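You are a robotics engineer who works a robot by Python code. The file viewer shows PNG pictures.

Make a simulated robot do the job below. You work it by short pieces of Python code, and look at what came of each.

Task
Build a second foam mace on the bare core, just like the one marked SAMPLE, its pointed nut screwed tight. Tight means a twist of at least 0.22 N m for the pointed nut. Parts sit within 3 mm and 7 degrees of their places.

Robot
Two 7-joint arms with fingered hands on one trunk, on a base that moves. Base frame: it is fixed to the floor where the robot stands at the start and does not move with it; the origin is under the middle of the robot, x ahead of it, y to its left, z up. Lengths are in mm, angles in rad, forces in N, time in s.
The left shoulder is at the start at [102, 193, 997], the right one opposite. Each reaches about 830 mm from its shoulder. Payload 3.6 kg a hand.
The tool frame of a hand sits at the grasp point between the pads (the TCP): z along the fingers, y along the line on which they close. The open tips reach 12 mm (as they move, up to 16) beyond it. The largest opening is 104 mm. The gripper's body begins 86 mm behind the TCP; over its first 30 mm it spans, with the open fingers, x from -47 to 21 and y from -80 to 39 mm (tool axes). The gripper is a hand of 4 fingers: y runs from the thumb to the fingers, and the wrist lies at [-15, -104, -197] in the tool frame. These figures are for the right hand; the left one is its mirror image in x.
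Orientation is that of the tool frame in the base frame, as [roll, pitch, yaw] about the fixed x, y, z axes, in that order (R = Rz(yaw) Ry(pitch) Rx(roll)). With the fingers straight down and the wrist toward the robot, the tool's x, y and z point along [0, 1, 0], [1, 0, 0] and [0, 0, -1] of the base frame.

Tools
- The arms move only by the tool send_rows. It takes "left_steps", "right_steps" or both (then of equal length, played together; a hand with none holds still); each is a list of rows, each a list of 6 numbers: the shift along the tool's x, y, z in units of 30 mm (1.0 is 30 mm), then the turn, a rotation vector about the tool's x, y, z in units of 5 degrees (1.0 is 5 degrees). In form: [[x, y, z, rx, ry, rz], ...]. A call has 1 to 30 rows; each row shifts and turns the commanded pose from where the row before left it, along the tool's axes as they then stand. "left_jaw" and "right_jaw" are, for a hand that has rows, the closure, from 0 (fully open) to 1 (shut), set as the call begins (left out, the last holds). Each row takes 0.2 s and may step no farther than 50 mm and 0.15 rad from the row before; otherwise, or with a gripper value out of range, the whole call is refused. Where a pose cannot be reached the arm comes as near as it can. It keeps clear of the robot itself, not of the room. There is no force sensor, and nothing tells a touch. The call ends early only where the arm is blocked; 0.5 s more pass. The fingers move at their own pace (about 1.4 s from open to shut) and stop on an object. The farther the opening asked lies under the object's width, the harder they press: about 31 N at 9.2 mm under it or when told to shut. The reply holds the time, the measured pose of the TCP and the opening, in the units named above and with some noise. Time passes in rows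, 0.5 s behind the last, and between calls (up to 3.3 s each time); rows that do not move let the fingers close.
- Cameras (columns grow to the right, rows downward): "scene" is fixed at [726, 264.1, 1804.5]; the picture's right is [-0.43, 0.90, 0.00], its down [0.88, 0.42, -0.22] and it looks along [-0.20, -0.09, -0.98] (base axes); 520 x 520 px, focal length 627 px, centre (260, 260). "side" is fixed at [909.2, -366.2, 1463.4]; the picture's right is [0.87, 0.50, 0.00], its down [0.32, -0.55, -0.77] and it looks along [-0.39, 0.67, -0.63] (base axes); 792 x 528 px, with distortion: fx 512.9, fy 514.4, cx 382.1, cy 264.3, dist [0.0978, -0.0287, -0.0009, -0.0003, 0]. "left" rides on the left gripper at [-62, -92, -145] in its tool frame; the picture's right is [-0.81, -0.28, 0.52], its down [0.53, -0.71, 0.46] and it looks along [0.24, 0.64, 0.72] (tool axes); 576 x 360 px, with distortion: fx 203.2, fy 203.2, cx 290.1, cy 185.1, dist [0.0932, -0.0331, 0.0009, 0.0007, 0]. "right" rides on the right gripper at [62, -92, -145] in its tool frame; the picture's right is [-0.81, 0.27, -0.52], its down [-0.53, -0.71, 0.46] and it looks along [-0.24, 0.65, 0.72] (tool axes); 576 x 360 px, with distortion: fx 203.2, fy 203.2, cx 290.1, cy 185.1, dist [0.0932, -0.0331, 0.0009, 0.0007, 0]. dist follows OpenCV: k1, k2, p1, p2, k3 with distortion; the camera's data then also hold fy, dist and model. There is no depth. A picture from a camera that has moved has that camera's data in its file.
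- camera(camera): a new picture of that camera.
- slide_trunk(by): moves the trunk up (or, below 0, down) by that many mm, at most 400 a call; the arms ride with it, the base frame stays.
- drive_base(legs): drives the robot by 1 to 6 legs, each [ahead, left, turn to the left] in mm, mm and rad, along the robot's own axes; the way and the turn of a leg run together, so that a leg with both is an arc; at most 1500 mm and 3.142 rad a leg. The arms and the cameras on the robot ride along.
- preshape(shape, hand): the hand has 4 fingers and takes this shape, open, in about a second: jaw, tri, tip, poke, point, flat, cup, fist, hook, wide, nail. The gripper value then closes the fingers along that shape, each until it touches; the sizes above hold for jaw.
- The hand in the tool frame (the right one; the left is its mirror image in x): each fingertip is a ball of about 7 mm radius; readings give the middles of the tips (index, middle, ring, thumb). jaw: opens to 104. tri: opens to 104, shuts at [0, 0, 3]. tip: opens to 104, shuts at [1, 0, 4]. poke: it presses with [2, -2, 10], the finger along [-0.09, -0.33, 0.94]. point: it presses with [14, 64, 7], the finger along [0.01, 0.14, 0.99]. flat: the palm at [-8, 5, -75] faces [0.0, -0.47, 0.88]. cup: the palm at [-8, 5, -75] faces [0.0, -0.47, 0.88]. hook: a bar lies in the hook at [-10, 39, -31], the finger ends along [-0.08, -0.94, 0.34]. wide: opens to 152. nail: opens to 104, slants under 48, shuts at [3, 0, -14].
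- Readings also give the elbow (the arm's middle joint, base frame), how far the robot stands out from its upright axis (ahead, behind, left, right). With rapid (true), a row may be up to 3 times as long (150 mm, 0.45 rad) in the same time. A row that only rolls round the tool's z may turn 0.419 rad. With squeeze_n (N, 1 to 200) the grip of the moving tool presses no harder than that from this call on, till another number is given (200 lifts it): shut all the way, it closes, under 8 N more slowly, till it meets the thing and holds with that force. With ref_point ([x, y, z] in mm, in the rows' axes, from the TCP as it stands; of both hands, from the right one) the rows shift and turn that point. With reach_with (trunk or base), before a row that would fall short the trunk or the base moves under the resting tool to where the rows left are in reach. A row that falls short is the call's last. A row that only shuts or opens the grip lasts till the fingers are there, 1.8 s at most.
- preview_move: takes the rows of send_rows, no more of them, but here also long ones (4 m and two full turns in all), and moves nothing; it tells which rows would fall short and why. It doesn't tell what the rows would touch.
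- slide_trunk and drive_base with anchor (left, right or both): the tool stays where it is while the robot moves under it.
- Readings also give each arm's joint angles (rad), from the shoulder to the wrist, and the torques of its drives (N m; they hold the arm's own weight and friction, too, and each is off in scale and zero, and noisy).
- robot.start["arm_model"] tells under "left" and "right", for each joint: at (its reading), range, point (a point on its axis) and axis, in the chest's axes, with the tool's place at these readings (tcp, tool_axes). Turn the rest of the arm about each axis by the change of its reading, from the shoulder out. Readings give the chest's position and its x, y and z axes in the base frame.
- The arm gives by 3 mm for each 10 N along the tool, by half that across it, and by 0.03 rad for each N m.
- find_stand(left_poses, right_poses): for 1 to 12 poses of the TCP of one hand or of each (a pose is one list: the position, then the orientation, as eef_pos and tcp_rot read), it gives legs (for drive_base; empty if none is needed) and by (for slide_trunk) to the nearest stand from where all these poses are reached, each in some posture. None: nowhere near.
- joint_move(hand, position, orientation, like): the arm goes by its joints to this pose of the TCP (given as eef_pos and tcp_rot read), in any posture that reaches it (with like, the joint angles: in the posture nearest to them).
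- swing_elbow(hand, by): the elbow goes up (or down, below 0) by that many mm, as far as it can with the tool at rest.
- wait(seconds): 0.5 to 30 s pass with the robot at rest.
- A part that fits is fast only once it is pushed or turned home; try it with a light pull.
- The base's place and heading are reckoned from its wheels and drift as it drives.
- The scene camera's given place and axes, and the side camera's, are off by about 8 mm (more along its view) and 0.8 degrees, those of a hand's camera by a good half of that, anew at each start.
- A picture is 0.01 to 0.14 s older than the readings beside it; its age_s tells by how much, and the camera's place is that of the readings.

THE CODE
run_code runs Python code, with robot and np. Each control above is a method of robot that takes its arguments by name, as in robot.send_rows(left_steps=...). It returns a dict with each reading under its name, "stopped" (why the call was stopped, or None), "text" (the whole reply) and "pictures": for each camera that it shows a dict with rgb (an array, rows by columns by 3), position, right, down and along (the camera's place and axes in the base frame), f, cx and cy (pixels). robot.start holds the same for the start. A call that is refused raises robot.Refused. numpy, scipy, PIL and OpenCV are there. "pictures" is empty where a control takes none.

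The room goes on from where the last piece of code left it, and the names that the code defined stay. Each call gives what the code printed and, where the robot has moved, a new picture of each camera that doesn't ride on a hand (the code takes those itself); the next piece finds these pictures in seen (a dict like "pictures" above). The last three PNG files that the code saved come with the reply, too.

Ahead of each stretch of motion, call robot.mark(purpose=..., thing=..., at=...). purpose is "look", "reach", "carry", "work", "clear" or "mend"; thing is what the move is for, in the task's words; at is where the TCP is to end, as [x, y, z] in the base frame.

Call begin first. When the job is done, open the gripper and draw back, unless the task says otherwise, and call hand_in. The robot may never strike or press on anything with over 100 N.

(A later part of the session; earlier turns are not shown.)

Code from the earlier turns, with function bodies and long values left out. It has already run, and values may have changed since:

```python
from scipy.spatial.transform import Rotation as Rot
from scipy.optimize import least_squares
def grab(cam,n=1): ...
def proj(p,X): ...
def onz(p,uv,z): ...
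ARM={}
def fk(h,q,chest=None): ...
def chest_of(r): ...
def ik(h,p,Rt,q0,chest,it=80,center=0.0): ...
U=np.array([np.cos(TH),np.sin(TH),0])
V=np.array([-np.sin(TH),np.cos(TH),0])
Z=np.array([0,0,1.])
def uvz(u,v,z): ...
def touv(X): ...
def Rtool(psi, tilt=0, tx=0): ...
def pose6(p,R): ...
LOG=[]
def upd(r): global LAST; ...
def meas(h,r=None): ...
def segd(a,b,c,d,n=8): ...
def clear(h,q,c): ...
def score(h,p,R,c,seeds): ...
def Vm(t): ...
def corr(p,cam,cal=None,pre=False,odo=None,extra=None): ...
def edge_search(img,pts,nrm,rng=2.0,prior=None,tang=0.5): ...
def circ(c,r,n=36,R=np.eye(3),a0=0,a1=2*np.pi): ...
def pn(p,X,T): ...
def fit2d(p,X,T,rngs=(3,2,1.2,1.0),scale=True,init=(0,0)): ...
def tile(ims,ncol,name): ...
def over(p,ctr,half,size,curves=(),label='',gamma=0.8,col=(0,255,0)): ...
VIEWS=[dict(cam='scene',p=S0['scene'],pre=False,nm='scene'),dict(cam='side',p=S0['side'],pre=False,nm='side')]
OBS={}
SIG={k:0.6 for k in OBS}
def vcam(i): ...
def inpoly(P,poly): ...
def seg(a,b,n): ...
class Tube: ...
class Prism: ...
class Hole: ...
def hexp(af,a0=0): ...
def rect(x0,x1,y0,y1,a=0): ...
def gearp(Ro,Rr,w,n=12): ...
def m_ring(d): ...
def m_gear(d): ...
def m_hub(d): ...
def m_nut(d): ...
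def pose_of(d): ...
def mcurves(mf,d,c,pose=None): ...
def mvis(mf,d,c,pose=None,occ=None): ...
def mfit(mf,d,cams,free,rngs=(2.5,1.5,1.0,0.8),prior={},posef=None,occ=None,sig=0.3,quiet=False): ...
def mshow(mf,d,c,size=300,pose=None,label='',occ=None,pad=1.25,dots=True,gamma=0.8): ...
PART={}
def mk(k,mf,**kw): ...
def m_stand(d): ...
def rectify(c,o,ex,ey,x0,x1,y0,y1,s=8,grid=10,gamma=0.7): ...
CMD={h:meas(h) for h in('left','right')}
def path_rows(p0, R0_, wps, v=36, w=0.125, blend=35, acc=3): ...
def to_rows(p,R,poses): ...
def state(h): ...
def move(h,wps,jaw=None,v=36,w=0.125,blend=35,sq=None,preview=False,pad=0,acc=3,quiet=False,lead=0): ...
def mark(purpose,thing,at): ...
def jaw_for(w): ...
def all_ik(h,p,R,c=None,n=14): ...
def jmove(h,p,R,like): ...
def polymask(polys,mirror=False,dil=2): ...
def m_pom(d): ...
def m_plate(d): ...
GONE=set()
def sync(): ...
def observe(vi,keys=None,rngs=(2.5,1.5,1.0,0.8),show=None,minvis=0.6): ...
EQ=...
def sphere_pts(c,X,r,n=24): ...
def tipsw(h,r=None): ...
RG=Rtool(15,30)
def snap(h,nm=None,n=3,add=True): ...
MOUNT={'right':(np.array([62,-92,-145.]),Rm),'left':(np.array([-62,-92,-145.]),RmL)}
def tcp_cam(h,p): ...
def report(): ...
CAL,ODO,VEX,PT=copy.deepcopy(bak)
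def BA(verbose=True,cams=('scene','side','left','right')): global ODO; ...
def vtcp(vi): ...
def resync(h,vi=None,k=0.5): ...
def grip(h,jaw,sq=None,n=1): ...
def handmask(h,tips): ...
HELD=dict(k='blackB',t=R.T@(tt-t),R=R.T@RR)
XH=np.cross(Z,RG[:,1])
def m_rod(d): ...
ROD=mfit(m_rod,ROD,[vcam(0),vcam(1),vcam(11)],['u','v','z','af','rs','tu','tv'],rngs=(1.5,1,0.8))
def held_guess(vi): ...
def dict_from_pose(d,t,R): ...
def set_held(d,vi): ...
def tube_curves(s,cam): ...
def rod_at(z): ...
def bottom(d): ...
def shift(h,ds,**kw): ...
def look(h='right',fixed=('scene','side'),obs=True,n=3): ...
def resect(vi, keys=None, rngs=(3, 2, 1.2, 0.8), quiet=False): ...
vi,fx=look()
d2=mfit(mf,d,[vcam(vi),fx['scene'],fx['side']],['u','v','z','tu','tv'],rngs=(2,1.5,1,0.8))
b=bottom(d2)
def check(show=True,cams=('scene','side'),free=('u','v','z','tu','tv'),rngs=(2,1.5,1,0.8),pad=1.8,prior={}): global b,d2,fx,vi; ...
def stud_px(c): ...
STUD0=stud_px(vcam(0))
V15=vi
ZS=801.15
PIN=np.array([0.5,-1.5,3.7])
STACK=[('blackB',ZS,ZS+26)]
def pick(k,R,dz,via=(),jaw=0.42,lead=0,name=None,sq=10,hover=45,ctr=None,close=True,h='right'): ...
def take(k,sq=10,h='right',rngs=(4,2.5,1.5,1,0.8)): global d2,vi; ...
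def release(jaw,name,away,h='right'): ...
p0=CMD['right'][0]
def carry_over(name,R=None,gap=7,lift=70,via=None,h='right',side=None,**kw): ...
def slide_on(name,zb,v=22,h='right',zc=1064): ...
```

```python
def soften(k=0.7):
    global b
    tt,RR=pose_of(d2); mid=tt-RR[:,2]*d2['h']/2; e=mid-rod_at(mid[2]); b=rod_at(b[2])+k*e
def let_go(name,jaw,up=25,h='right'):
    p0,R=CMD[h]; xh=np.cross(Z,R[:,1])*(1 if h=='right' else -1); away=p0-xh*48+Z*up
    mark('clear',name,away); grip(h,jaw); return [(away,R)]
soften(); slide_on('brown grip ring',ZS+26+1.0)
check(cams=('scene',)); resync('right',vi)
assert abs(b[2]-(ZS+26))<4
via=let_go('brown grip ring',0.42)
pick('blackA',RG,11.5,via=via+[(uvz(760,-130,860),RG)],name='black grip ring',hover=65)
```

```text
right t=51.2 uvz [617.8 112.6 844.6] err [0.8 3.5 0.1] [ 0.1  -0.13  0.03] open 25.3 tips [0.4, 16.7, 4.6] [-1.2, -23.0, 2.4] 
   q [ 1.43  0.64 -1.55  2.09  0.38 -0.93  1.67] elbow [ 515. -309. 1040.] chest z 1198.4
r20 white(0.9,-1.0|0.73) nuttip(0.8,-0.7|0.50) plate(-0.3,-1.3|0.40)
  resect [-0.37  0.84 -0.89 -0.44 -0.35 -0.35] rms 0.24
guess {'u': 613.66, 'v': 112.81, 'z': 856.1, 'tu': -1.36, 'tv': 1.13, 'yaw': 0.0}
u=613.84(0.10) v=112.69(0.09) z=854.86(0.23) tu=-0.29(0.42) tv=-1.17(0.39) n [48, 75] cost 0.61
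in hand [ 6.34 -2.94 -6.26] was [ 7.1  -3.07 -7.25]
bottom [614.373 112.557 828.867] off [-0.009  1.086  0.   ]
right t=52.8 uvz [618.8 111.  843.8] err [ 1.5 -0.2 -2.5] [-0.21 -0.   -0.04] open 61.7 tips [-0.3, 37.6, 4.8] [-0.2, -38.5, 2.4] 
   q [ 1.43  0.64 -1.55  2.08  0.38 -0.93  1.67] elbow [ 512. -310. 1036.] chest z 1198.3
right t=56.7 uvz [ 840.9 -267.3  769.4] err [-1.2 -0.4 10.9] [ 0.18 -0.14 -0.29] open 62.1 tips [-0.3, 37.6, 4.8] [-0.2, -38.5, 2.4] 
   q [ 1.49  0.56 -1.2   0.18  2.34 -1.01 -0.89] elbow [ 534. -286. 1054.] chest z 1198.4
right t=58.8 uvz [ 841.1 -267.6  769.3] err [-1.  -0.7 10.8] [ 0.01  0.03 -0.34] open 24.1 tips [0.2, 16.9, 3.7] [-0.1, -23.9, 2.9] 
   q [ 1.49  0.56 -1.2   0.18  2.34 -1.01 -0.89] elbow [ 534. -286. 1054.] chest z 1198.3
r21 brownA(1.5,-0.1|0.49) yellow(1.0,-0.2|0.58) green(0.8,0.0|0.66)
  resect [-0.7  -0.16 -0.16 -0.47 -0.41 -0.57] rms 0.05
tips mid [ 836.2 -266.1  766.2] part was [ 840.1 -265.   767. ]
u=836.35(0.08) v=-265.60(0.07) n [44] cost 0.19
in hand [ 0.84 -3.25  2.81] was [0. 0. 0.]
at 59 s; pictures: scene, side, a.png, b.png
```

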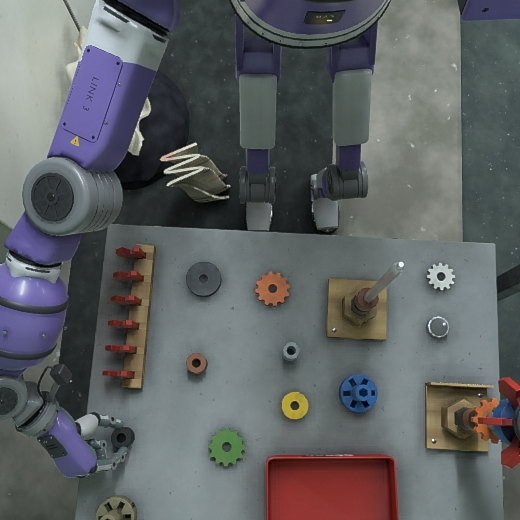

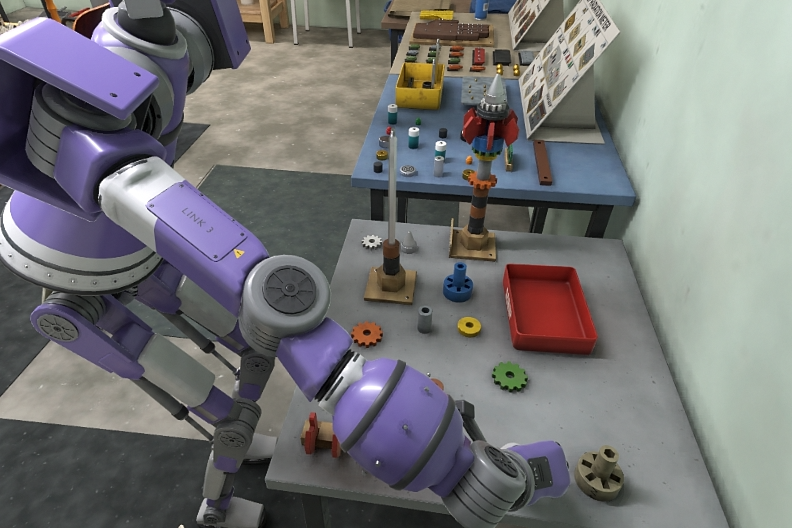

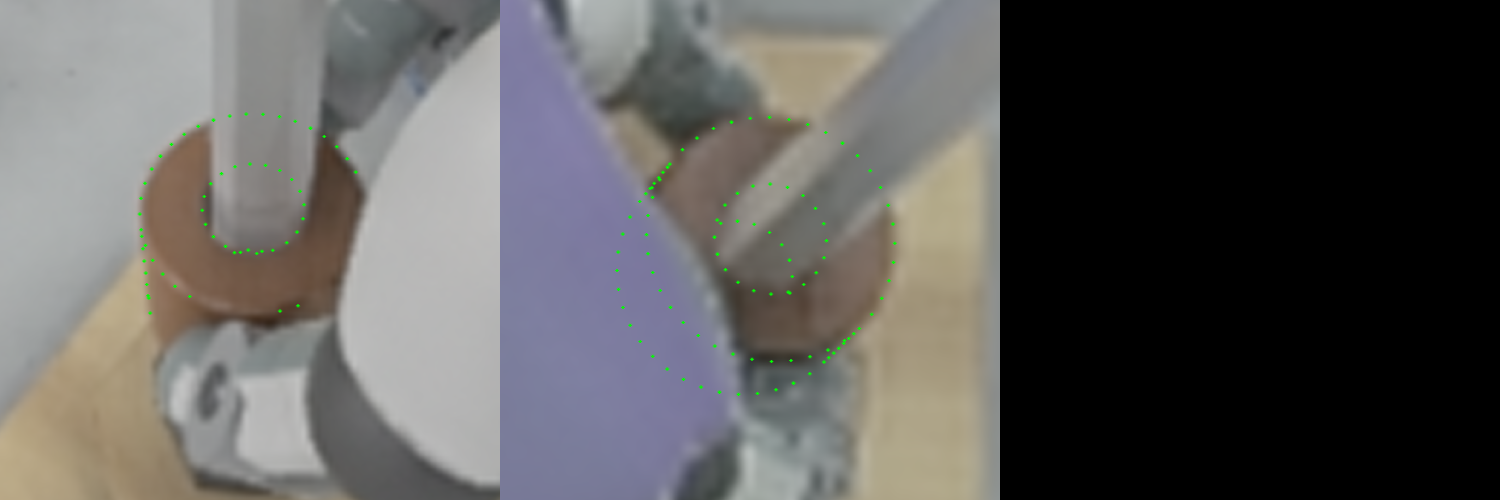

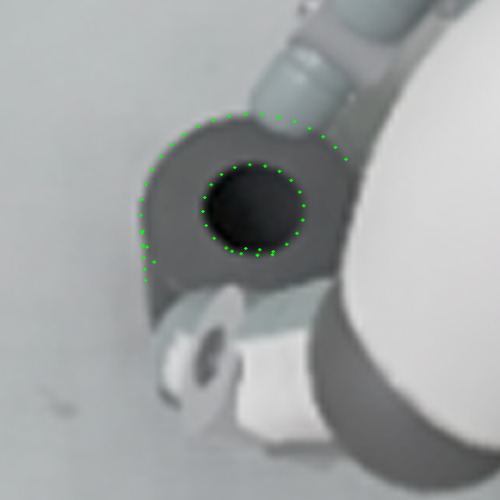

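```python
STACK.append(('brownB',ZS+26,ZS+52))
print(LOG[-2]['text'][:400]); print(LOG[-2].keys())
R2=Rtool(0,30); ctr=pose_of(d2)[0]; g=ctr-Z*11.5-R2@PIN
move('right',[(g,R2)],preview=True)
print(robot.preview_move(right_steps=[[0.]*6])['text']); print(tipsw('right').round(1))
```

```text
time_s: 56.7
left_eef_pos: [377.0, 578.1, 1320.1]
left_tcp_rot: [3.141, 0.001, 2.042]
left_opening: 103.6
left_shape: jaw
left_fingertips: [[-6.0, 57.6, 3.9], [11.1, 58.4, 3.4], [27.6, 59.9, -0.5], [-0.5, -58.2, 2.3]]
left_joint angles: [0.607, 2.138, 0.52, 1.754, 2.051, -1.442, 0.433]
left_joint torques: [3.92, 8.67, 5.15, -1.68, -0.34, 0.68, -0.03]
left_elbow: [27.9, 527.0, 1373.1]
right_eef_pos
dict_keys(['stopped', 'text', 'time_s', 'left_eef_pos', 'left_tcp_rot', 'left_opening', 'left_shape', 'left_fingertips', 'left_joint angles', 'left_joint torques', 'left_elbow', 'right_eef_pos', 'right_tcp_rot', 'right_opening', 'right_shape', 'right_fingertips', 'right_joint angles', 'right_joint torques', 'right_elbow', 'right hand out of reach, approached as far as the arm can', "right joints allow a turn about the tool's z of", 'trunk travel left (down, up)', 'robot x, y, heading', 'stands out', 'chest position', 'chest axes', 'pictures'])
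5 rows; every row is in reach
right fingertips at the last pose, as now bent (base frame): [[892.0, 81.0, 756.0], [886.0, 40.0, 800.0], [890.0, 22.0, 799.0], [854.0, 65.0, 757.0]]
every row is in reach
right fingertips at the last pose, as now bent (base frame): [[891.0, 86.0, 766.0], [896.0, 45.0, 810.0], [904.0, 29.0, 809.0], [859.0, 61.0, 767.0]]
[[891.7  86.5 766.2]
 [896.7  45.3 809.2]
 [904.7  29.4 808.8]
 [859.6  61.4 766.8]]
at 59 s; pictures: scene, side
```

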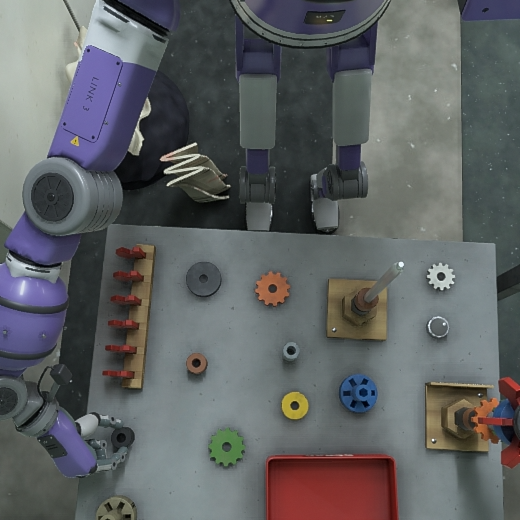

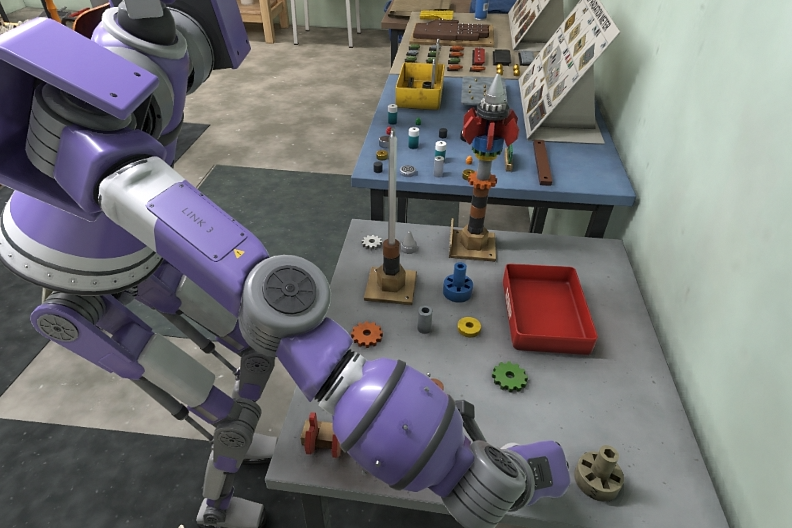

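```python
def send(h,poses,jaw=None,sq=None,quiet=False,pre=True,**extra):
    p,R=CMD[h]; rows=to_rows(p,R,poses)
    if pre:
        idx=np.unique(np.linspace(0,len(poses)-1,min(30,len(poses))).round().astype(int))
        t=robot.preview_move(**{h+'_steps':to_rows(p,R,[poses[i] for i in idx])})['text']
        if 'every row is in reach' not in t: print(t); raise RuntimeError('preview says short; nothing moved')
    for i in range(0,len(rows),30):
        kw={h+'_steps':rows[i:i+30]}; kw.update(extra)
        if jaw is not None: kw[h+'_jaw']=float(jaw)
        if sq is not None: kw['squeeze_n']=sq
        r=upd(robot.send_rows(**kw)); CMD[h]=poses[min(i+30,len(rows))-1]
        odd=[k for k in r if k not in robot.start]
        if odd: print({k:r[k] for k in odd})
        if r['stopped'] or any('out of reach' in k for k in odd):
            CMD[h]=meas(h); state(h); raise RuntimeError('stopped or short')
    if not quiet: state(h)
    return r
def move(h,wps,jaw=None,v=36,w=0.125,blend=35,sq=None,preview=False,pad=0,acc=3,quiet=False,lead=0):
    p,R=CMD[h]; poses=[(p,R)]*lead+path_rows(p,R,wps,v,w,blend,acc); poses+=[poses[-1]]*pad
    if preview:
        idx=np.unique(np.linspace(0,len(poses)-1,min(30,len(poses))).round().astype(int))
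        r=robot.preview_move(**{h+'_steps':to_rows(p,R,[poses[i] for i in idx])}); print(len(poses),'rows;',r['text'].split('\n')[0]); return r
    return send(h,poses,jaw,sq,quiet)
def slide_on(name,zb,v=22,h='right',zc=1064):
    e=rod_at(b[2])-b; p0,R=CMD[h]; mark('carry',name,p0+rod_at(zb)-b); poses=[]
    if b[2]>1080:
        poses=path_rows(p0,R,[(p0+e-Z*2,R),(p0+rod_at(max(zc,zb))-b,R)],v=10,blend=3,acc=1)
        if zb<zc: poses+=path_rows(poses[-1][0],R,[(p0+rod_at(zb)-b,R)],v=v,acc=2)
    else: poses=path_rows(p0,R,[(p0+e-Z*min(10,(b[2]-zb)/2),R),(p0+rod_at(zb)-b,R)],v=v,blend=4,acc=2)
    send(h,poses)
PT['blackA']=ctr.copy(); sync()
for k_ in [k_ for k_ in OBS if k_[0]=='blackA']: OBS[('blackA0',k_[1])]=OBS.pop(k_); SIG[('blackA0',k_[1])]=SIG[k_]
PT['blackA0']=uvz(840.1,-265,767); GONE.add('blackA0'); EQ=[tuple('blackA0' if x=='blackA' else x for x in e) for e in EQ]
mark('mend','black grip ring',g)
move('right',[(g,R2)],jaw=0.55,lead=2,v=12,w=0.09,acc=1)
take('blackA')
```

```text
{"right joints allow a turn about the tool's z of": [0.0, -0.349]}
right t=61.4 uvz [ 838.1 -267.   757.9] err [ 0.3  0.9 -0.6] [-0.15  0.28 -0.27] open 44.8 tips [-0.2, 29.6, 4.3] [0.1, -31.5, 3.5] 
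   q [ 1.41  0.86 -1.4   0.86  2.31 -0.49 -0.39] elbow [ 477. -366. 1061.] chest z 1198.2
right t=62.7 uvz [ 838.2 -267.2  758.1] err [ 0.3  0.7 -0.4] [-0.32  0.33 -0.07] open 28.9 tips [-0.6, 20.3, 4.2] [-0.7, -21.5, 2.9] 
   q [ 1.41  0.86 -1.4   0.86  2.31 -0.49 -0.39] elbow [ 477. -366. 1061.] chest z 1198.2
r22 brownA(1.1,1.4|0.41) green(0.5,0.7|0.55)
  resect [-0.51 -0.7  -0.03  0.05 -0.05  0.4 ] rms 0.04
tips mid [ 836.3 -267.2  755.9] part was [ 836.3 -265.6  767. ]
u=836.07(0.08) v=-265.90(0.06) n [55] cost 0.38
in hand [ 5.99 -0.88 -5.45] was [0. 0. 0.]
at 63 s; pictures: scene, side, b.png
```

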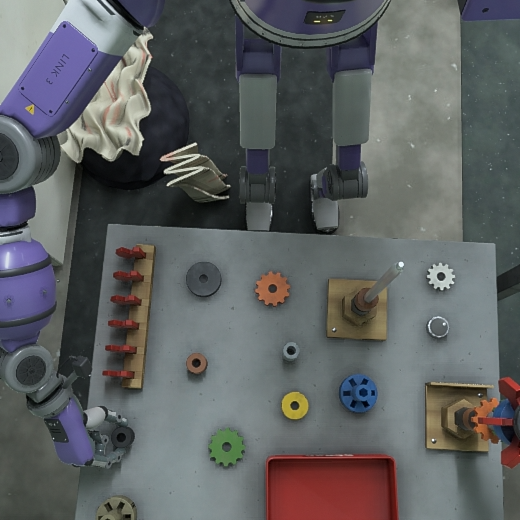

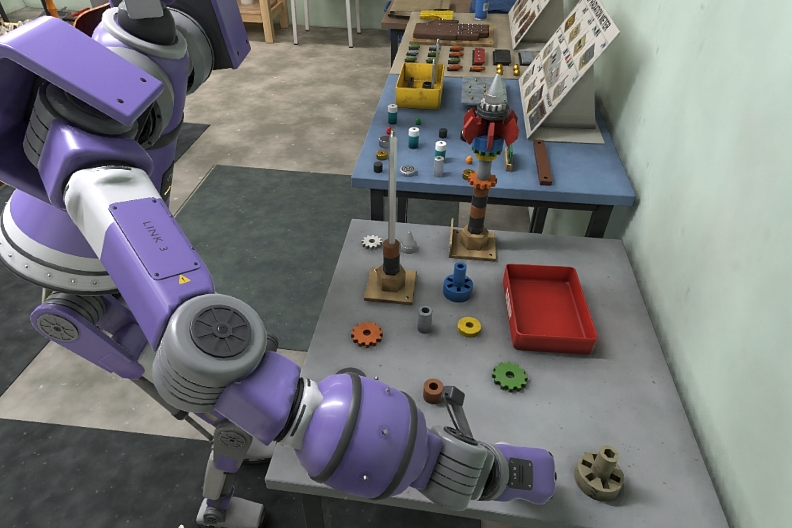

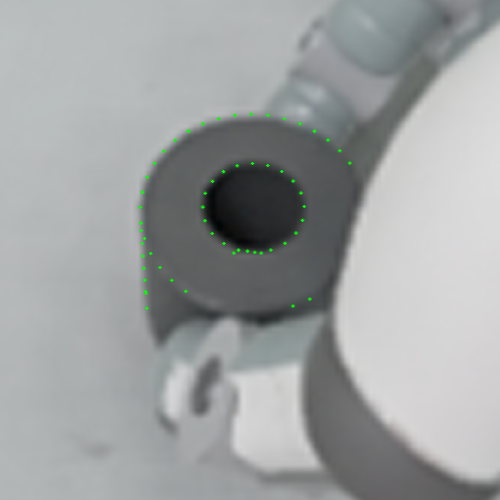

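```python
carry_over('black grip ring',RG,rngs=(3,2,1.5,1,0.8))
```

```text
{"right joints allow a turn about the tool's z of": [2.443, -0.698]}
right t=67.1 uvz [ 614.6  109.8 1117.9] err [-1.3  1.2 -1.3] [-0.05 -0.15  0.08] open 27.2 tips [-0.4, 19.2, 3.7] [0.1, -20.0, 3.0] 
   q [ 2.44  0.67 -1.66  2.25  1.26 -0.98  1.78] elbow [ 533. -313. 1291.] chest z 1198.2
r23 brownA(-0.8,-1.5|0.74) grey(-0.2,-1.6|0.52) yellow(-0.5,-1.2|0.57) white(-0.1,-1.7|0.71) nuttip(-0.1,-1.3|0.61) plate(-0.2,-1.6|0.48)
  resect [ 0.22  1.65 -0.5  -2.07  0.02 -1.2 ] rms 0.10
guess {'u': 611.69, 'v': 110.59, 'z': 1126.32, 'tu': 0.18, 'tv': -0.37, 'yaw': 15.19}
u=611.72(0.07) v=110.59(0.07) z=1127.17(0.10) tu=-1.79(0.36) tv=2.10(0.34) n [51, 77, 80] cost 0.64
in hand [ 6.4  -0.84 -6.2 ] was [ 5.99 -0.88 -5.45]
bottom [ 610.77   109.774 1101.203] off [-3.743 -1.067  0.   ]
at 67 s; pictures: scene, side, a.png
```

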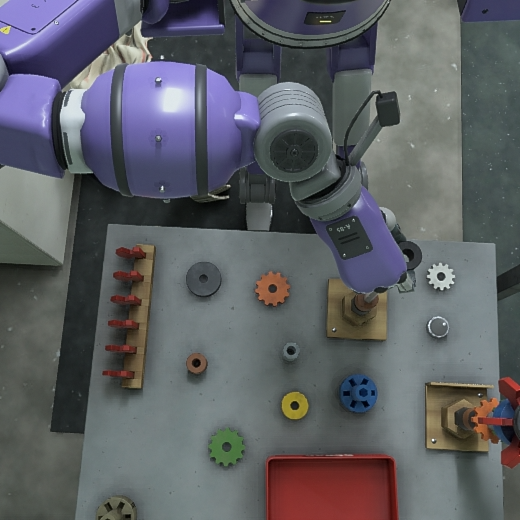

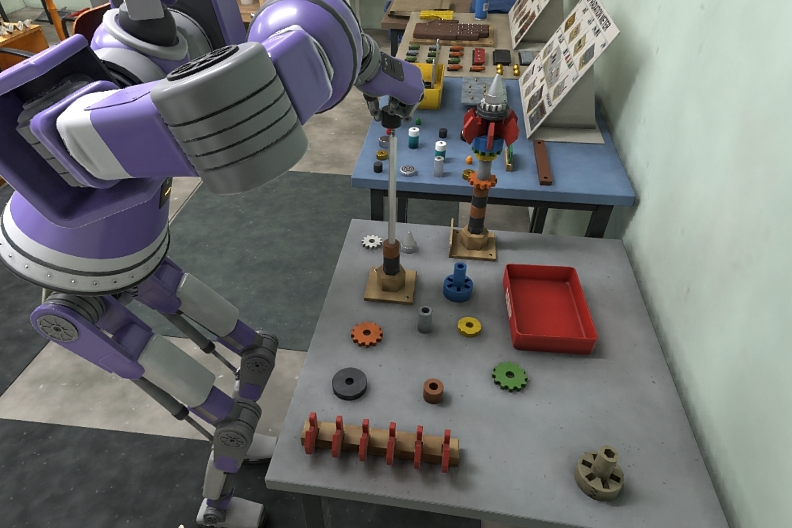

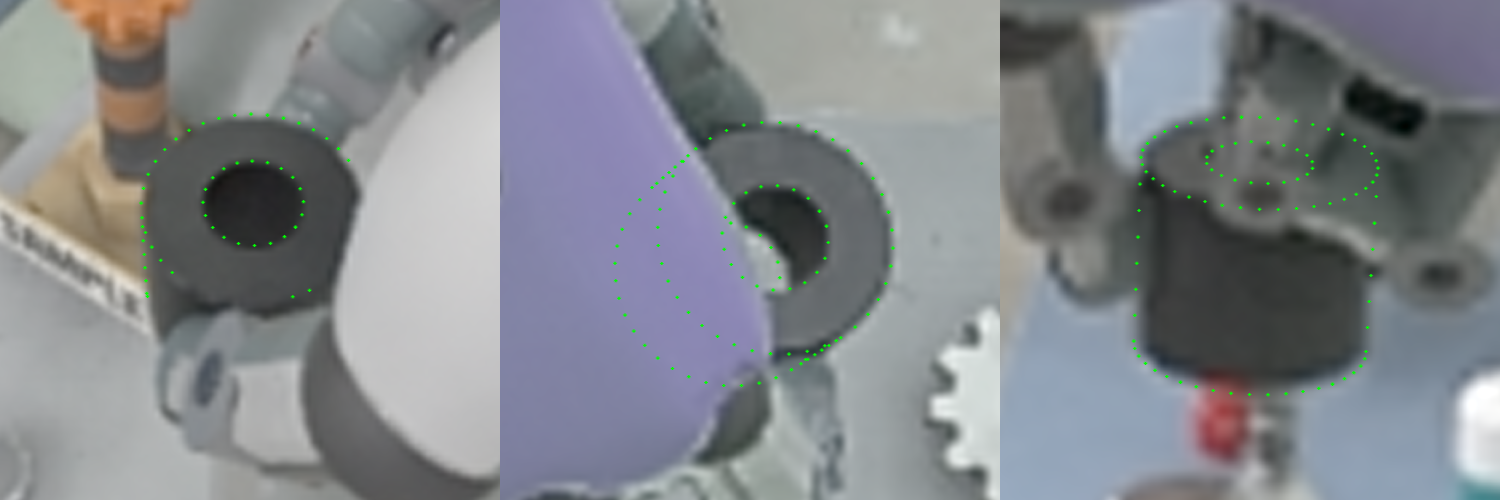

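```python
soften(1.0); slide_on('black grip ring',ZS+52+1.0)
check(cams=('scene',)); resync('right',vi); print('stud',stud_px(fx['scene'])-STUD0)
```

```text
{"right joints allow a turn about the tool's z of": [1.92, -6.283]}
right t=70.6 uvz [621.  110.6 873.5] err [2.  0.8 1.4] [ 0.15 -0.25  0.11] open 27.2 tips [-0.4, 18.8, 2.9] [0.3, -22.0, 3.6] 
   q [ 1.83  0.61 -1.92  2.14  0.38 -0.85  2.01] elbow [ 552. -300. 1127.] chest z 1200.5
r24 white(0.4,0.5|0.71) nuttip(0.5,0.7|0.53) plate(-0.6,0.3|0.41)
  resect [-0.21 -0.77 -0.67  0.59 -0.21  0.02] rms 0.26
guess {'u': 617.61, 'v': 111.86, 'z': 882.45, 'tu': -1.63, 'tv': 2.0, 'yaw': 15.35}
u=617.29(0.10) v=111.96(0.09) z=881.82(0.22) tu=-1.16(0.45) tv=-0.35(0.45) n [43, 73] cost 0.52
in hand [ 6.24 -1.13 -5.57] was [ 6.4  -0.84 -6.2 ]
bottom [617.453 111.433 855.827] off [3.058 0.024 0.   ]
stud [2.012 3.297]
at 71 s; pictures: scene, side, a.png
```

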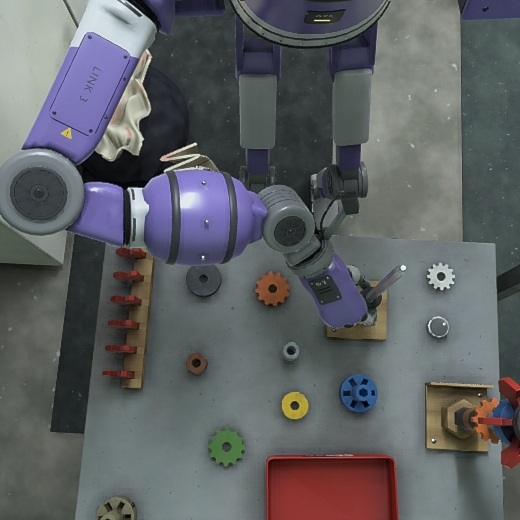

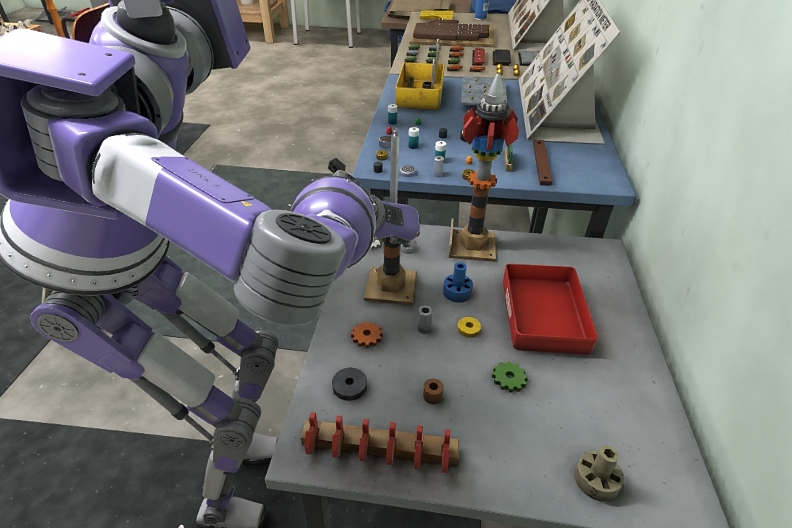

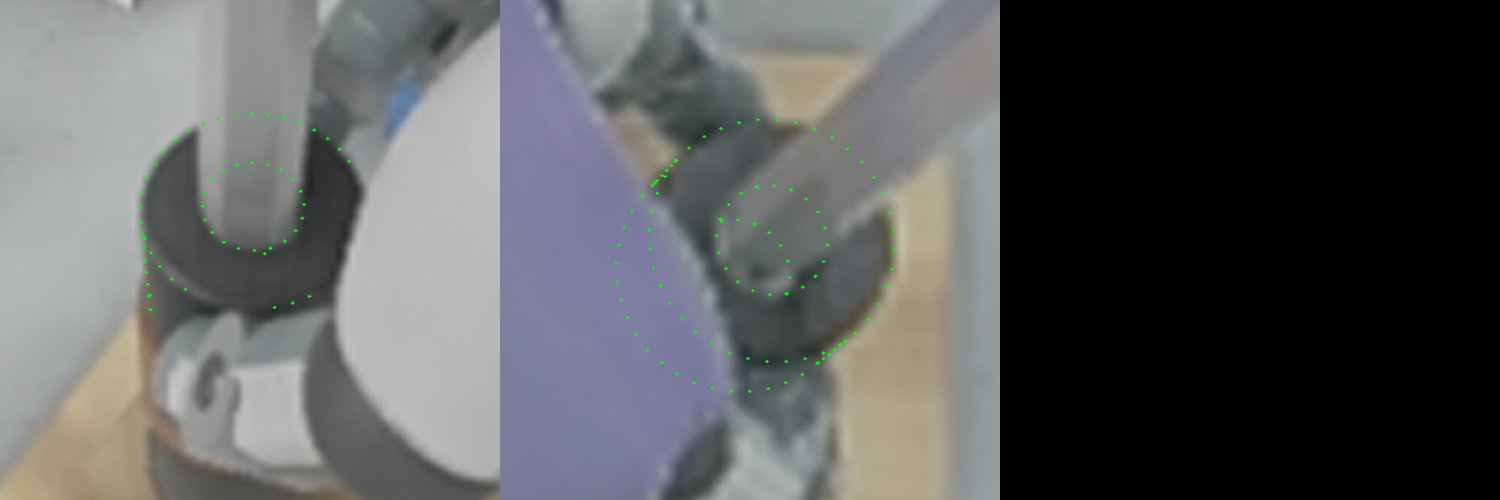

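```python
mark('carry','black grip ring',CMD['right'][0]+rod_at(ZS+52.5)-b)
shift('right',[rod_at(ZS+52.7)-b],v=6,acc=1)
print('stud',stud_px(corr(grab('scene',2),'scene'))-STUD0)
STACK.append(('blackA',ZS+52,ZS+78))
via=let_go('black grip ring',0.42,up=10)
pick('brownA',RG,11.5,via=via,name='brown grip ring',hover=80)
def rodfit(fx=None,use=('scene','side'),show=None,L=None):
    global ROD
    fx=fx or {c:corr(grab(c,4),c) for c in use}
    s=stud_px(fx['scene']); print('stud',None if s is None else s-STUD0)
    if s is not None:
        # the stud's bright top in the scene picture, at its known height; the core pivots in its socket
        X=onz(fx['scene'],s-STUD0+proj(vcam(0),TIP0)[0],TIP0[2])[0]; u,v,z=touv(X); ax=(X-FOOT0)/np.linalg.norm(X-FOOT0)
        ROD=dict(ROD,u=u,v=v,z=z,tv=np.degrees(ax@U),tu=-np.degrees(ax@V)); print('rod',{k:round(ROD[k],2) for k in('u','v','z','tu','tv')})
    return fx
TIP0=pose_of(ROD)[0].copy(); FOOT0=rod_at(770).copy()
fx=rodfit()
```

```text
{"right joints allow a turn about the tool's z of": [1.92, -6.109]}
right t=71.2 uvz [619.3 109.6 873.2] err [ 3.3 -0.1  1.3] [ 0.09 -0.16 -0.  ] open 27.1 tips [-0.4, 18.8, 2.9] [-0.2, -20.8, 3.2] 
   q [ 1.82  0.61 -1.92  2.14  0.36 -0.86  2.02] elbow [ 553. -304. 1126.] chest z 1200.5
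stud [ 1.395 -1.145]
right t=72.7 uvz [617.1 110.3 871. ] err [ 1.   0.5 -0.9] [-0.1  -0.11 -0.06] open 58.9 tips [-0.1, 37.1, 4.2] [0.3, -37.6, 3.1] 
   q [ 1.82  0.61 -1.92  2.14  0.36 -0.86  2.02] elbow [ 554. -299. 1124.] chest z 1200.4
{"right joints allow a turn about the tool's z of": [2.793, -1.222]}
right t=75.8 uvz [ 717.2 -155.7  754.5] err [ 0.4 -0.7 -3.8] [ 0.03 -0.02 -0.09] open 59.3 tips [-0.1, 37.1, 4.2] [0.3, -37.6, 3.1] 
   q [ 1.86  0.96 -2.29  1.53  0.72  0.13  1.43] elbow [ 487. -393. 1138.] chest z 1199.0
right t=78.1 uvz [ 717.  -155.9  754.6] err [ 0.2 -0.9 -3.7] [ 0.03 -0.02 -0.09] open 26.2 tips [0.9, 17.8, 4.2] [0.2, -21.9, 2.8] 
   q [ 1.86  0.97 -2.29  1.53  0.72  0.12  1.43] elbow [ 489. -392. 1138.] chest z 1199.0
r25 grey(0.1,0.0|0.45) yellow(0.0,0.7|0.57) orange(1.1,1.5|0.44) green(-0.0,0.6|0.61) hub(-0.0,1.1|0.51) plate(1.5,1.0|0.57)
  resect [ 0.13 -0.95 -0.25 -0.65 -0.49  1.28] rms 0.26
tips mid [ 713.5 -154.5  752.8] part was [ 714.8 -153.2  766.8]
u=713.14(0.08) v=-153.66(0.06) n [57] cost 0.46
in hand [ 8.31 -2.21 -8.21] was [0. 0. 0.]
stud [-0.062  0.022]
rod {'u': np.float64(614.54), 'v': np.float64(110.79), 'z': np.float64(1093.87), 'tu': np.float64(0.15), 'tv': np.float64(0.03)}
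at 78 s; pictures: scene, side, b.png
```

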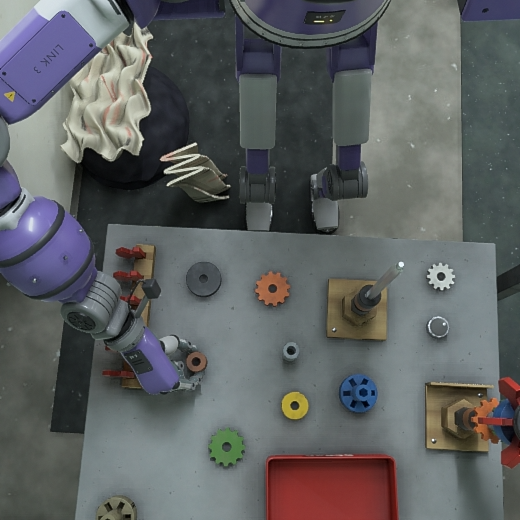

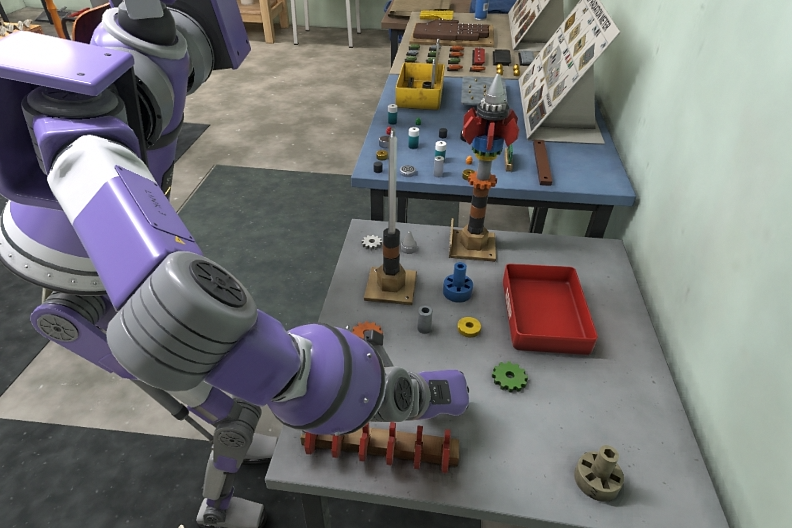

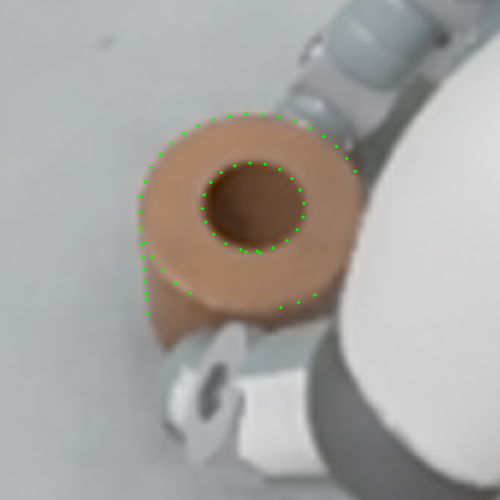

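```python
carry_over('brown grip ring',RG,rngs=(3,2,1.5,1,0.8))
```

```text
right hand would fall short: row 5, 6, 7, 8, 9, 10, 11, 12, 13, 14, 15, 16 (row 5: joint 3, 7 at its end (1 is at the shoulder); short by 25.0 mm and 0.017 rad; another posture of the arm reaches the last pose; with reach_with the robot looks for a place from which the rows are in reach)
right fingertips at the last pose, as now bent (base frame): [[542.0, 351.0, 1114.0], [548.0, 310.0, 1158.0], [556.0, 292.0, 1157.0], [511.0, 326.0, 1114.0]]
Traceback (most recent call last):
  File "code50", line 2, in <module>
    carry_over('brown grip ring',RG,rngs=(3,2,1.5,1,0.8))
    ~~~~~~~~~~^^^^^^^^^^^^^^^^^^^^^^^^^^^^^^^^^^^^^^^^^^^
  File "code42", line 8, in carry_over
    move(h,wps,blend=60); check(**kw)
    ~~~~^^^^^^^^^^^^^^^^
  File "code46", line 24, in move
    return send(h,poses,jaw,sq,quiet)
  File "code46", line 7, in send
    if 'every row is in reach' not in t: print(t); raise RuntimeError('preview says short; nothing moved')
                                                   ^^^^^^^^^^^^^^^^^^^^^^^^^^^^^^^^^^^^^^^^^^^^^^^^^^^^^^^
RuntimeError: preview says short; nothing moved
at 78 s; pictures: scene, side
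```

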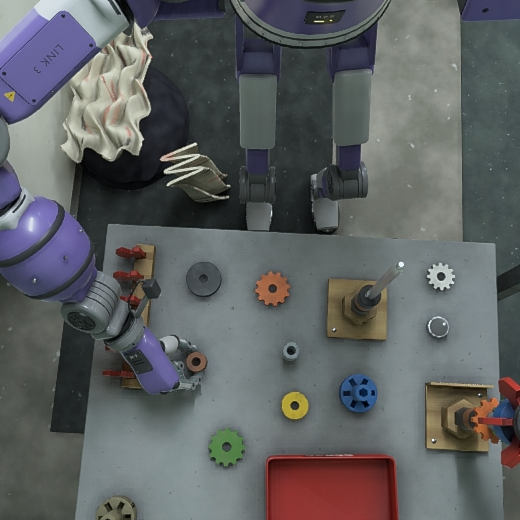

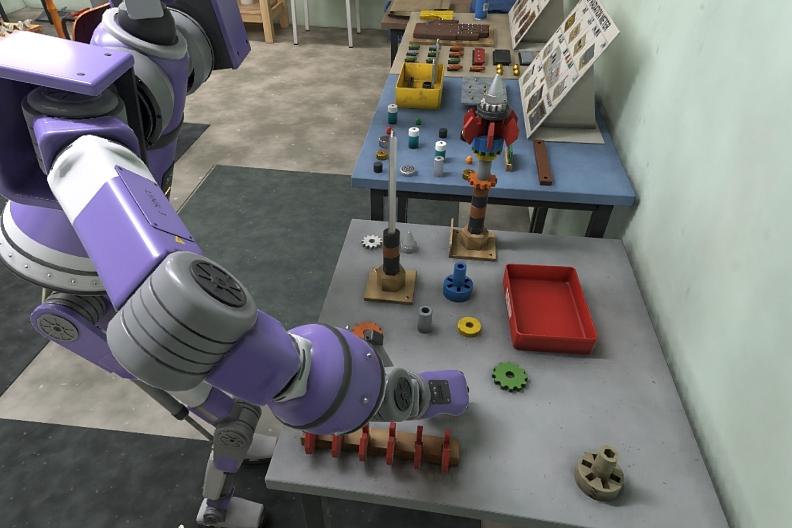

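```python
CH=chest_of(LAST); q0=np.array(LAST['right_joint angles']); p0=CMD['right'][0]
def ik_elbow(h,p,R,qseed,ze):
    def f(q):
        x,Rr,P,A=fk(h,q,CH); return np.r_[(x-p),300*Rot.from_matrix(Rr@R.T).as_rotvec(),0.3*(P[3][2]-ze)]
    s=least_squares(f,np.clip(qseed,ARM[h]['rng'][:,0]+.02,ARM[h]['rng'][:,1]-.02),bounds=(ARM[h]['rng'][:,0]+.01,ARM[h]['rng'][:,1]-.01)); return s.x,np.abs(s.fun).max()
qa,e,a=ik('right',p0+Z*80,RG,q0,CH); print(qa.round(2))
move('right',[(p0+Z*80,RG)],preview=True)
mf,d=PART['brownA']; bt=HELD['t']-HELD['R'][:,2]*26; goal=pose_of(ROD)[0]+Z*7-RG@bt; dirn=(p0-goal)*[1,1,0]; dirn/=np.linalg.norm(dirn)
wp=goal+dirn*110+Z*12
qb,e=ik_elbow('right',wp,RG,[1.6,0.7,-0.8,2.1,1.2,-1.4,1.2],1090); print(qb.round(2),e)
def jsim(h,qa,qb,n=9):
    for s in np.linspace(0,1,n):
        x,R,P,A=fk(h,qa+(qb-qa)*s,CH); print('%.2f'%s,'tcp',touv(x).round(0),'up',(R.T@Z).round(2),'cam',touv(x+R@MOUNT[h][0]).round(0),'wrist',touv(P[5]).round(0),'elbow',touv(P[3]).round(0))
jsim('right',qa,qb)
```

```text
[ 2.24  1.02 -2.54  1.74  0.29  0.08  1.96]
5 rows; every row is in reach
[ 1.52  0.68 -0.55  2.21  1.23 -1.61  1.17] 4.547473508864641e-13
0.00 tcp [ 716. -156.  836.] up [ 0.5   0.   -0.87] cam [ 632. -198.  992.] wrist [ 644. -291.  999.] elbow [ 476. -407. 1204.]
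0.12 tcp [755. -96. 875.] up [ 0.49  0.11 -0.86] cam [ 652. -137. 1021.] wrist [ 659. -231. 1026.] elbow [ 490. -395. 1194.]
0.25 tcp [775. -45. 918.] up [ 0.5   0.17 -0.85] cam [ 662.  -83. 1057.] wrist [ 664. -177. 1061.] elbow [ 502. -384. 1184.]
0.38 tcp [779.  -4. 962.] up [ 0.51  0.19 -0.84] cam [ 662.  -40. 1098.] wrist [ 660. -134. 1100.] elbow [ 512. -372. 1171.]
0.50 tcp [ 769.   26. 1004.] up [ 0.52  0.17 -0.84] cam [ 655.  -10. 1141.] wrist [ 651. -104. 1143.] elbow [ 520. -361. 1158.]
0.62 tcp [ 749.   42. 1043.] up [ 0.53  0.13 -0.84] cam [ 640.    6. 1185.] wrist [ 637.  -88. 1186.] elbow [ 525. -352. 1143.]
0.75 tcp [ 722.   44. 1077.] up [ 0.53  0.09 -0.85] cam [ 621.    6. 1225.] wrist [ 621.  -88. 1227.] elbow [ 528. -343. 1126.]
0.88 tcp [ 690.   31. 1106.] up [ 0.52  0.04 -0.85] cam [ 598.   -9. 1259.] wrist [ 603. -103. 1263.] elbow [ 528. -336. 1109.]
1.00 tcp [ 656.    5. 1128.] up [ 0.5   0.   -0.87] cam [ 572.  -37. 1284.] wrist [ 584. -130. 1291.] elbow [ 525. -330. 1090.]
at 78 s; pictures: scene, side
```

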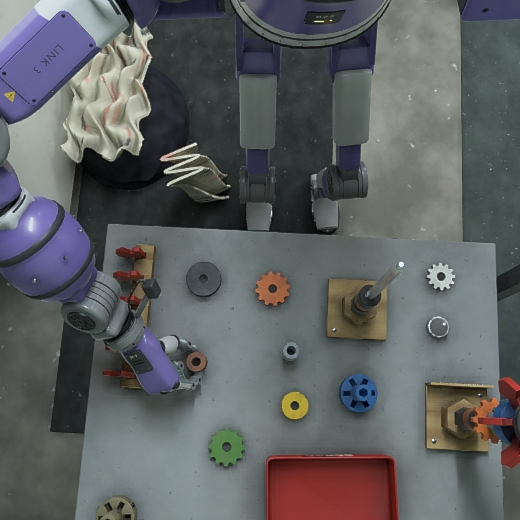

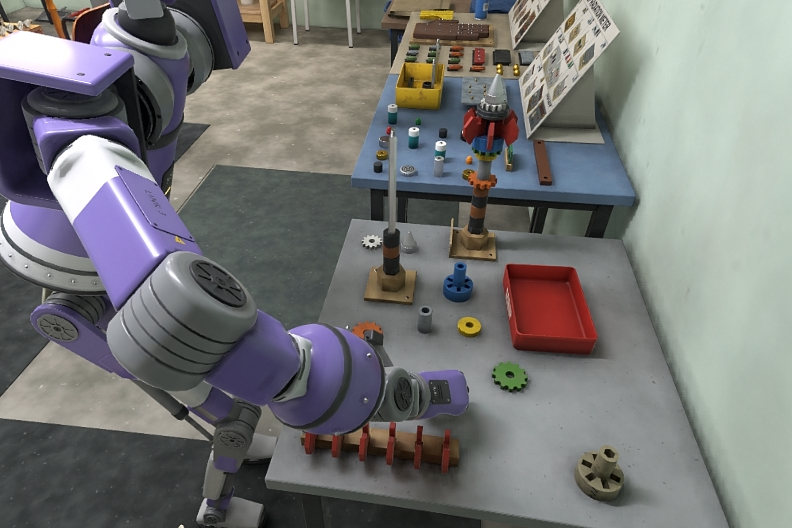

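```python
mark('carry','brown grip ring',goal)
move('right',[(p0+Z*65,RG)])
jmove('right',wp,RG,qb)
move('right',[(goal,RG)]); check(rngs=(3,2,1.5,1,0.8))
```

```text
{"right joints allow a turn about the tool's z of": [3.142, -1.745]}
right t=79.4 uvz [ 717.  -154.   822.8] err [1.  2.1 2.2] [ 0.03 -0.02 -0.21] open 26.7 tips [0.9, 17.8, 4.2] [0.2, -21.9, 2.8] 
   q [ 2.19  1.   -2.53  1.71  0.72  0.09  1.53] elbow [ 484. -400. 1198.] chest z 1199.0
right t=82.3 uvz [ 655.4    6.8 1128.4] err [-0.5  1.5  0.8] [-0.08 -0.26  0.08] open 26.4 tips [0.9, 17.8, 4.2] [0.2, -21.9, 2.8] 
   q [ 1.79  0.9  -0.91  2.21  1.34 -1.32  1.25] elbow [ 507. -376. 1159.] chest z 1199.9
{"right joints allow a turn about the tool's z of": [1.745, -4.014]}
right t=83.9 uvz [ 617.4  108.1 1116.9] err [-0.1 -0.3  1.3] [-0.08 -0.26 -0.03] open 26.4 tips [0.9, 17.8, 4.2] [0.2, -21.9, 2.8] 
   q [ 1.85  0.56 -1.04  2.25  1.11 -1.46  1.57] elbow [ 565. -286. 1154.] chest z 1200.0
r26 grey(-0.1,-0.9|0.51) yellow(-0.2,-0.6|0.65) white(-0.1,-0.7|0.71) nuttip(0.1,-0.4|0.55) plate(-0.3,-0.7|0.45)
  resect [ 0.14  0.76 -0.37 -0.83  0.43  0.26] rms 0.09
guess {'u': 612.59, 'v': 110.58, 'z': 1127.15, 'tu': -0.08, 'tv': -0.35, 'yaw': 0.11}
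u=612.45(0.06) v=110.47(0.07) z=1128.06(0.09) tu=-1.06(0.31) tv=-1.30(0.28) n [54, 81, 88] cost 0.67
in hand [ 8.71 -2.37 -9.03] was [ 8.31 -2.21 -8.21]
bottom [ 613.042  109.995 1102.073] off [-1.501 -0.771  0.   ]
at 84 s; pictures: scene, side, a.png
```

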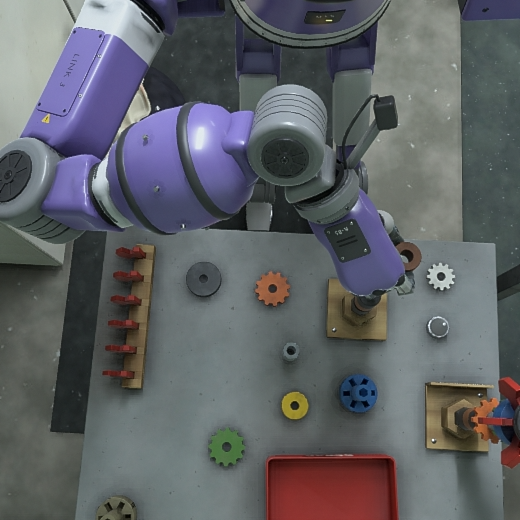

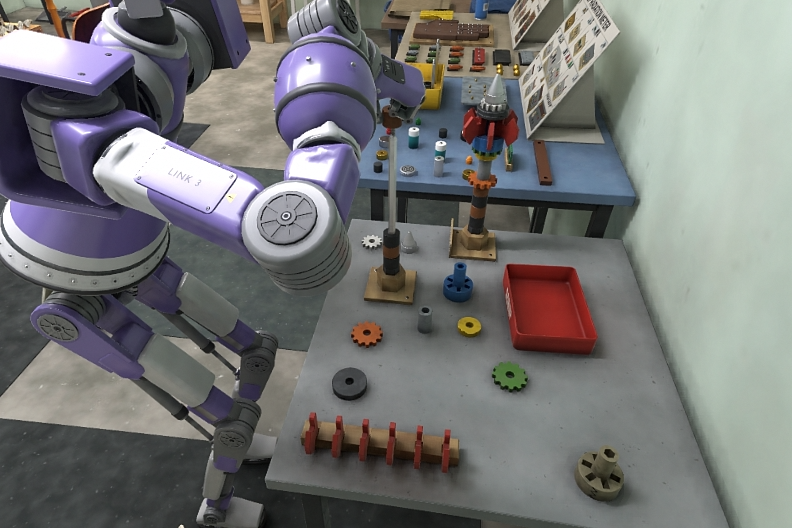

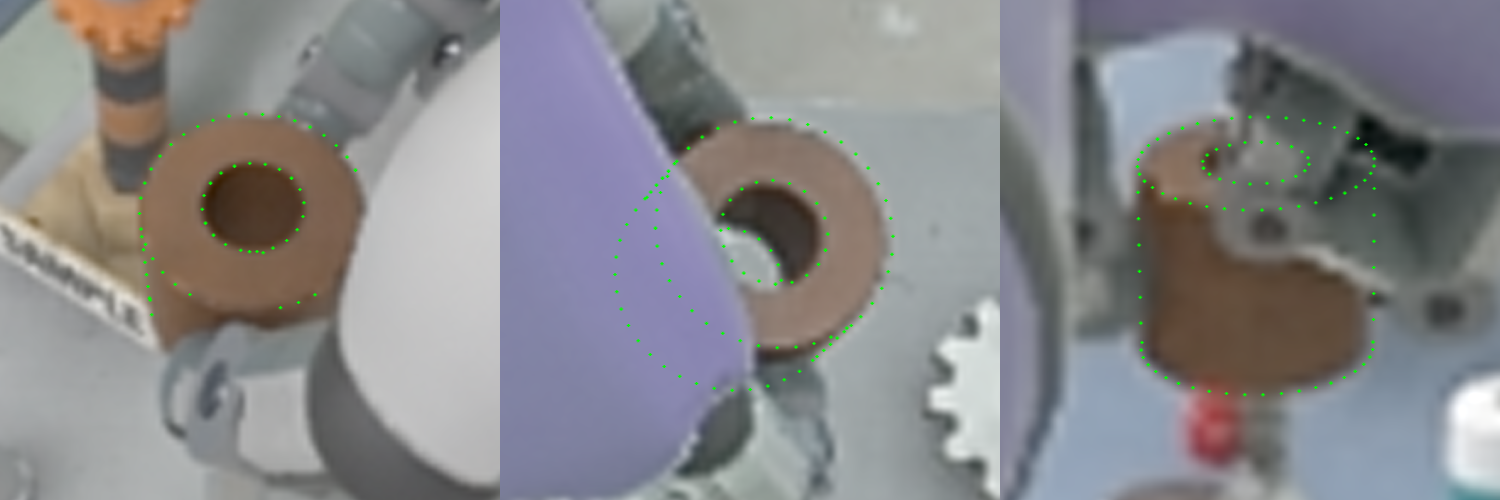

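```python
soften(0.7); slide_on('brown grip ring',ZS+78+0.5)
check(cams=('scene',),show=False); resync('right',vi); print('stud',stud_px(fx['scene'])-STUD0); VLAST=vi
SA=dict(u=786,v=269.5)
SV=[1,V15,16,11,13,8]
ims=[]
for j in(1,V15,20,24):
    c=vcam(j); o=uvz(SA['u'],SA['v'],0); ex=np.cross(Z,c['position']-o); ex/=np.linalg.norm(ex)
    ims.append(rectify(c,o,ex,Z,-60,60,780,1140,3.4,20,0.8))
tile(ims,4,'a.png')
```

```text
{"right joints allow a turn about the tool's z of": [1.745, -0.873]}
right t=87.1 uvz [618.7 107.3 896.4] err [ 0.1 -2.   3.2] [ 0.2  -0.64  0.11] open 27.5 tips [0.9, 17.8, 4.2] [2.1, -21.8, 2.6] 
   q [ 1.39  0.65 -1.35  2.19  0.5  -1.08  1.55] elbow [ 507. -314. 1036.] chest z 1199.1
r27 white(0.6,-0.9|0.75) nuttip(0.7,-0.7|0.55) plate(1.5,0.1|0.55)
  resect [-0.86  0.89  0.32 -0.43 -0.69 -0.9 ] rms 0.32
guess {'u': 614.17, 'v': 110.78, 'z': 908.66, 'tu': -0.71, 'tv': -1.57, 'yaw': 0.33}
u=614.61(0.09) v=111.91(0.08) z=909.79(0.19) tu=-0.98(0.40) tv=0.22(0.40) n [46, 83] cost 0.61
in hand [10.11 -1.63 -9.52] was [ 8.71 -2.37 -9.03]
bottom [614.514 111.464 883.798] off [0.096 0.145 0.   ]
stud [0.084 0.021]
at 87 s; pictures: scene, side, a.png
```

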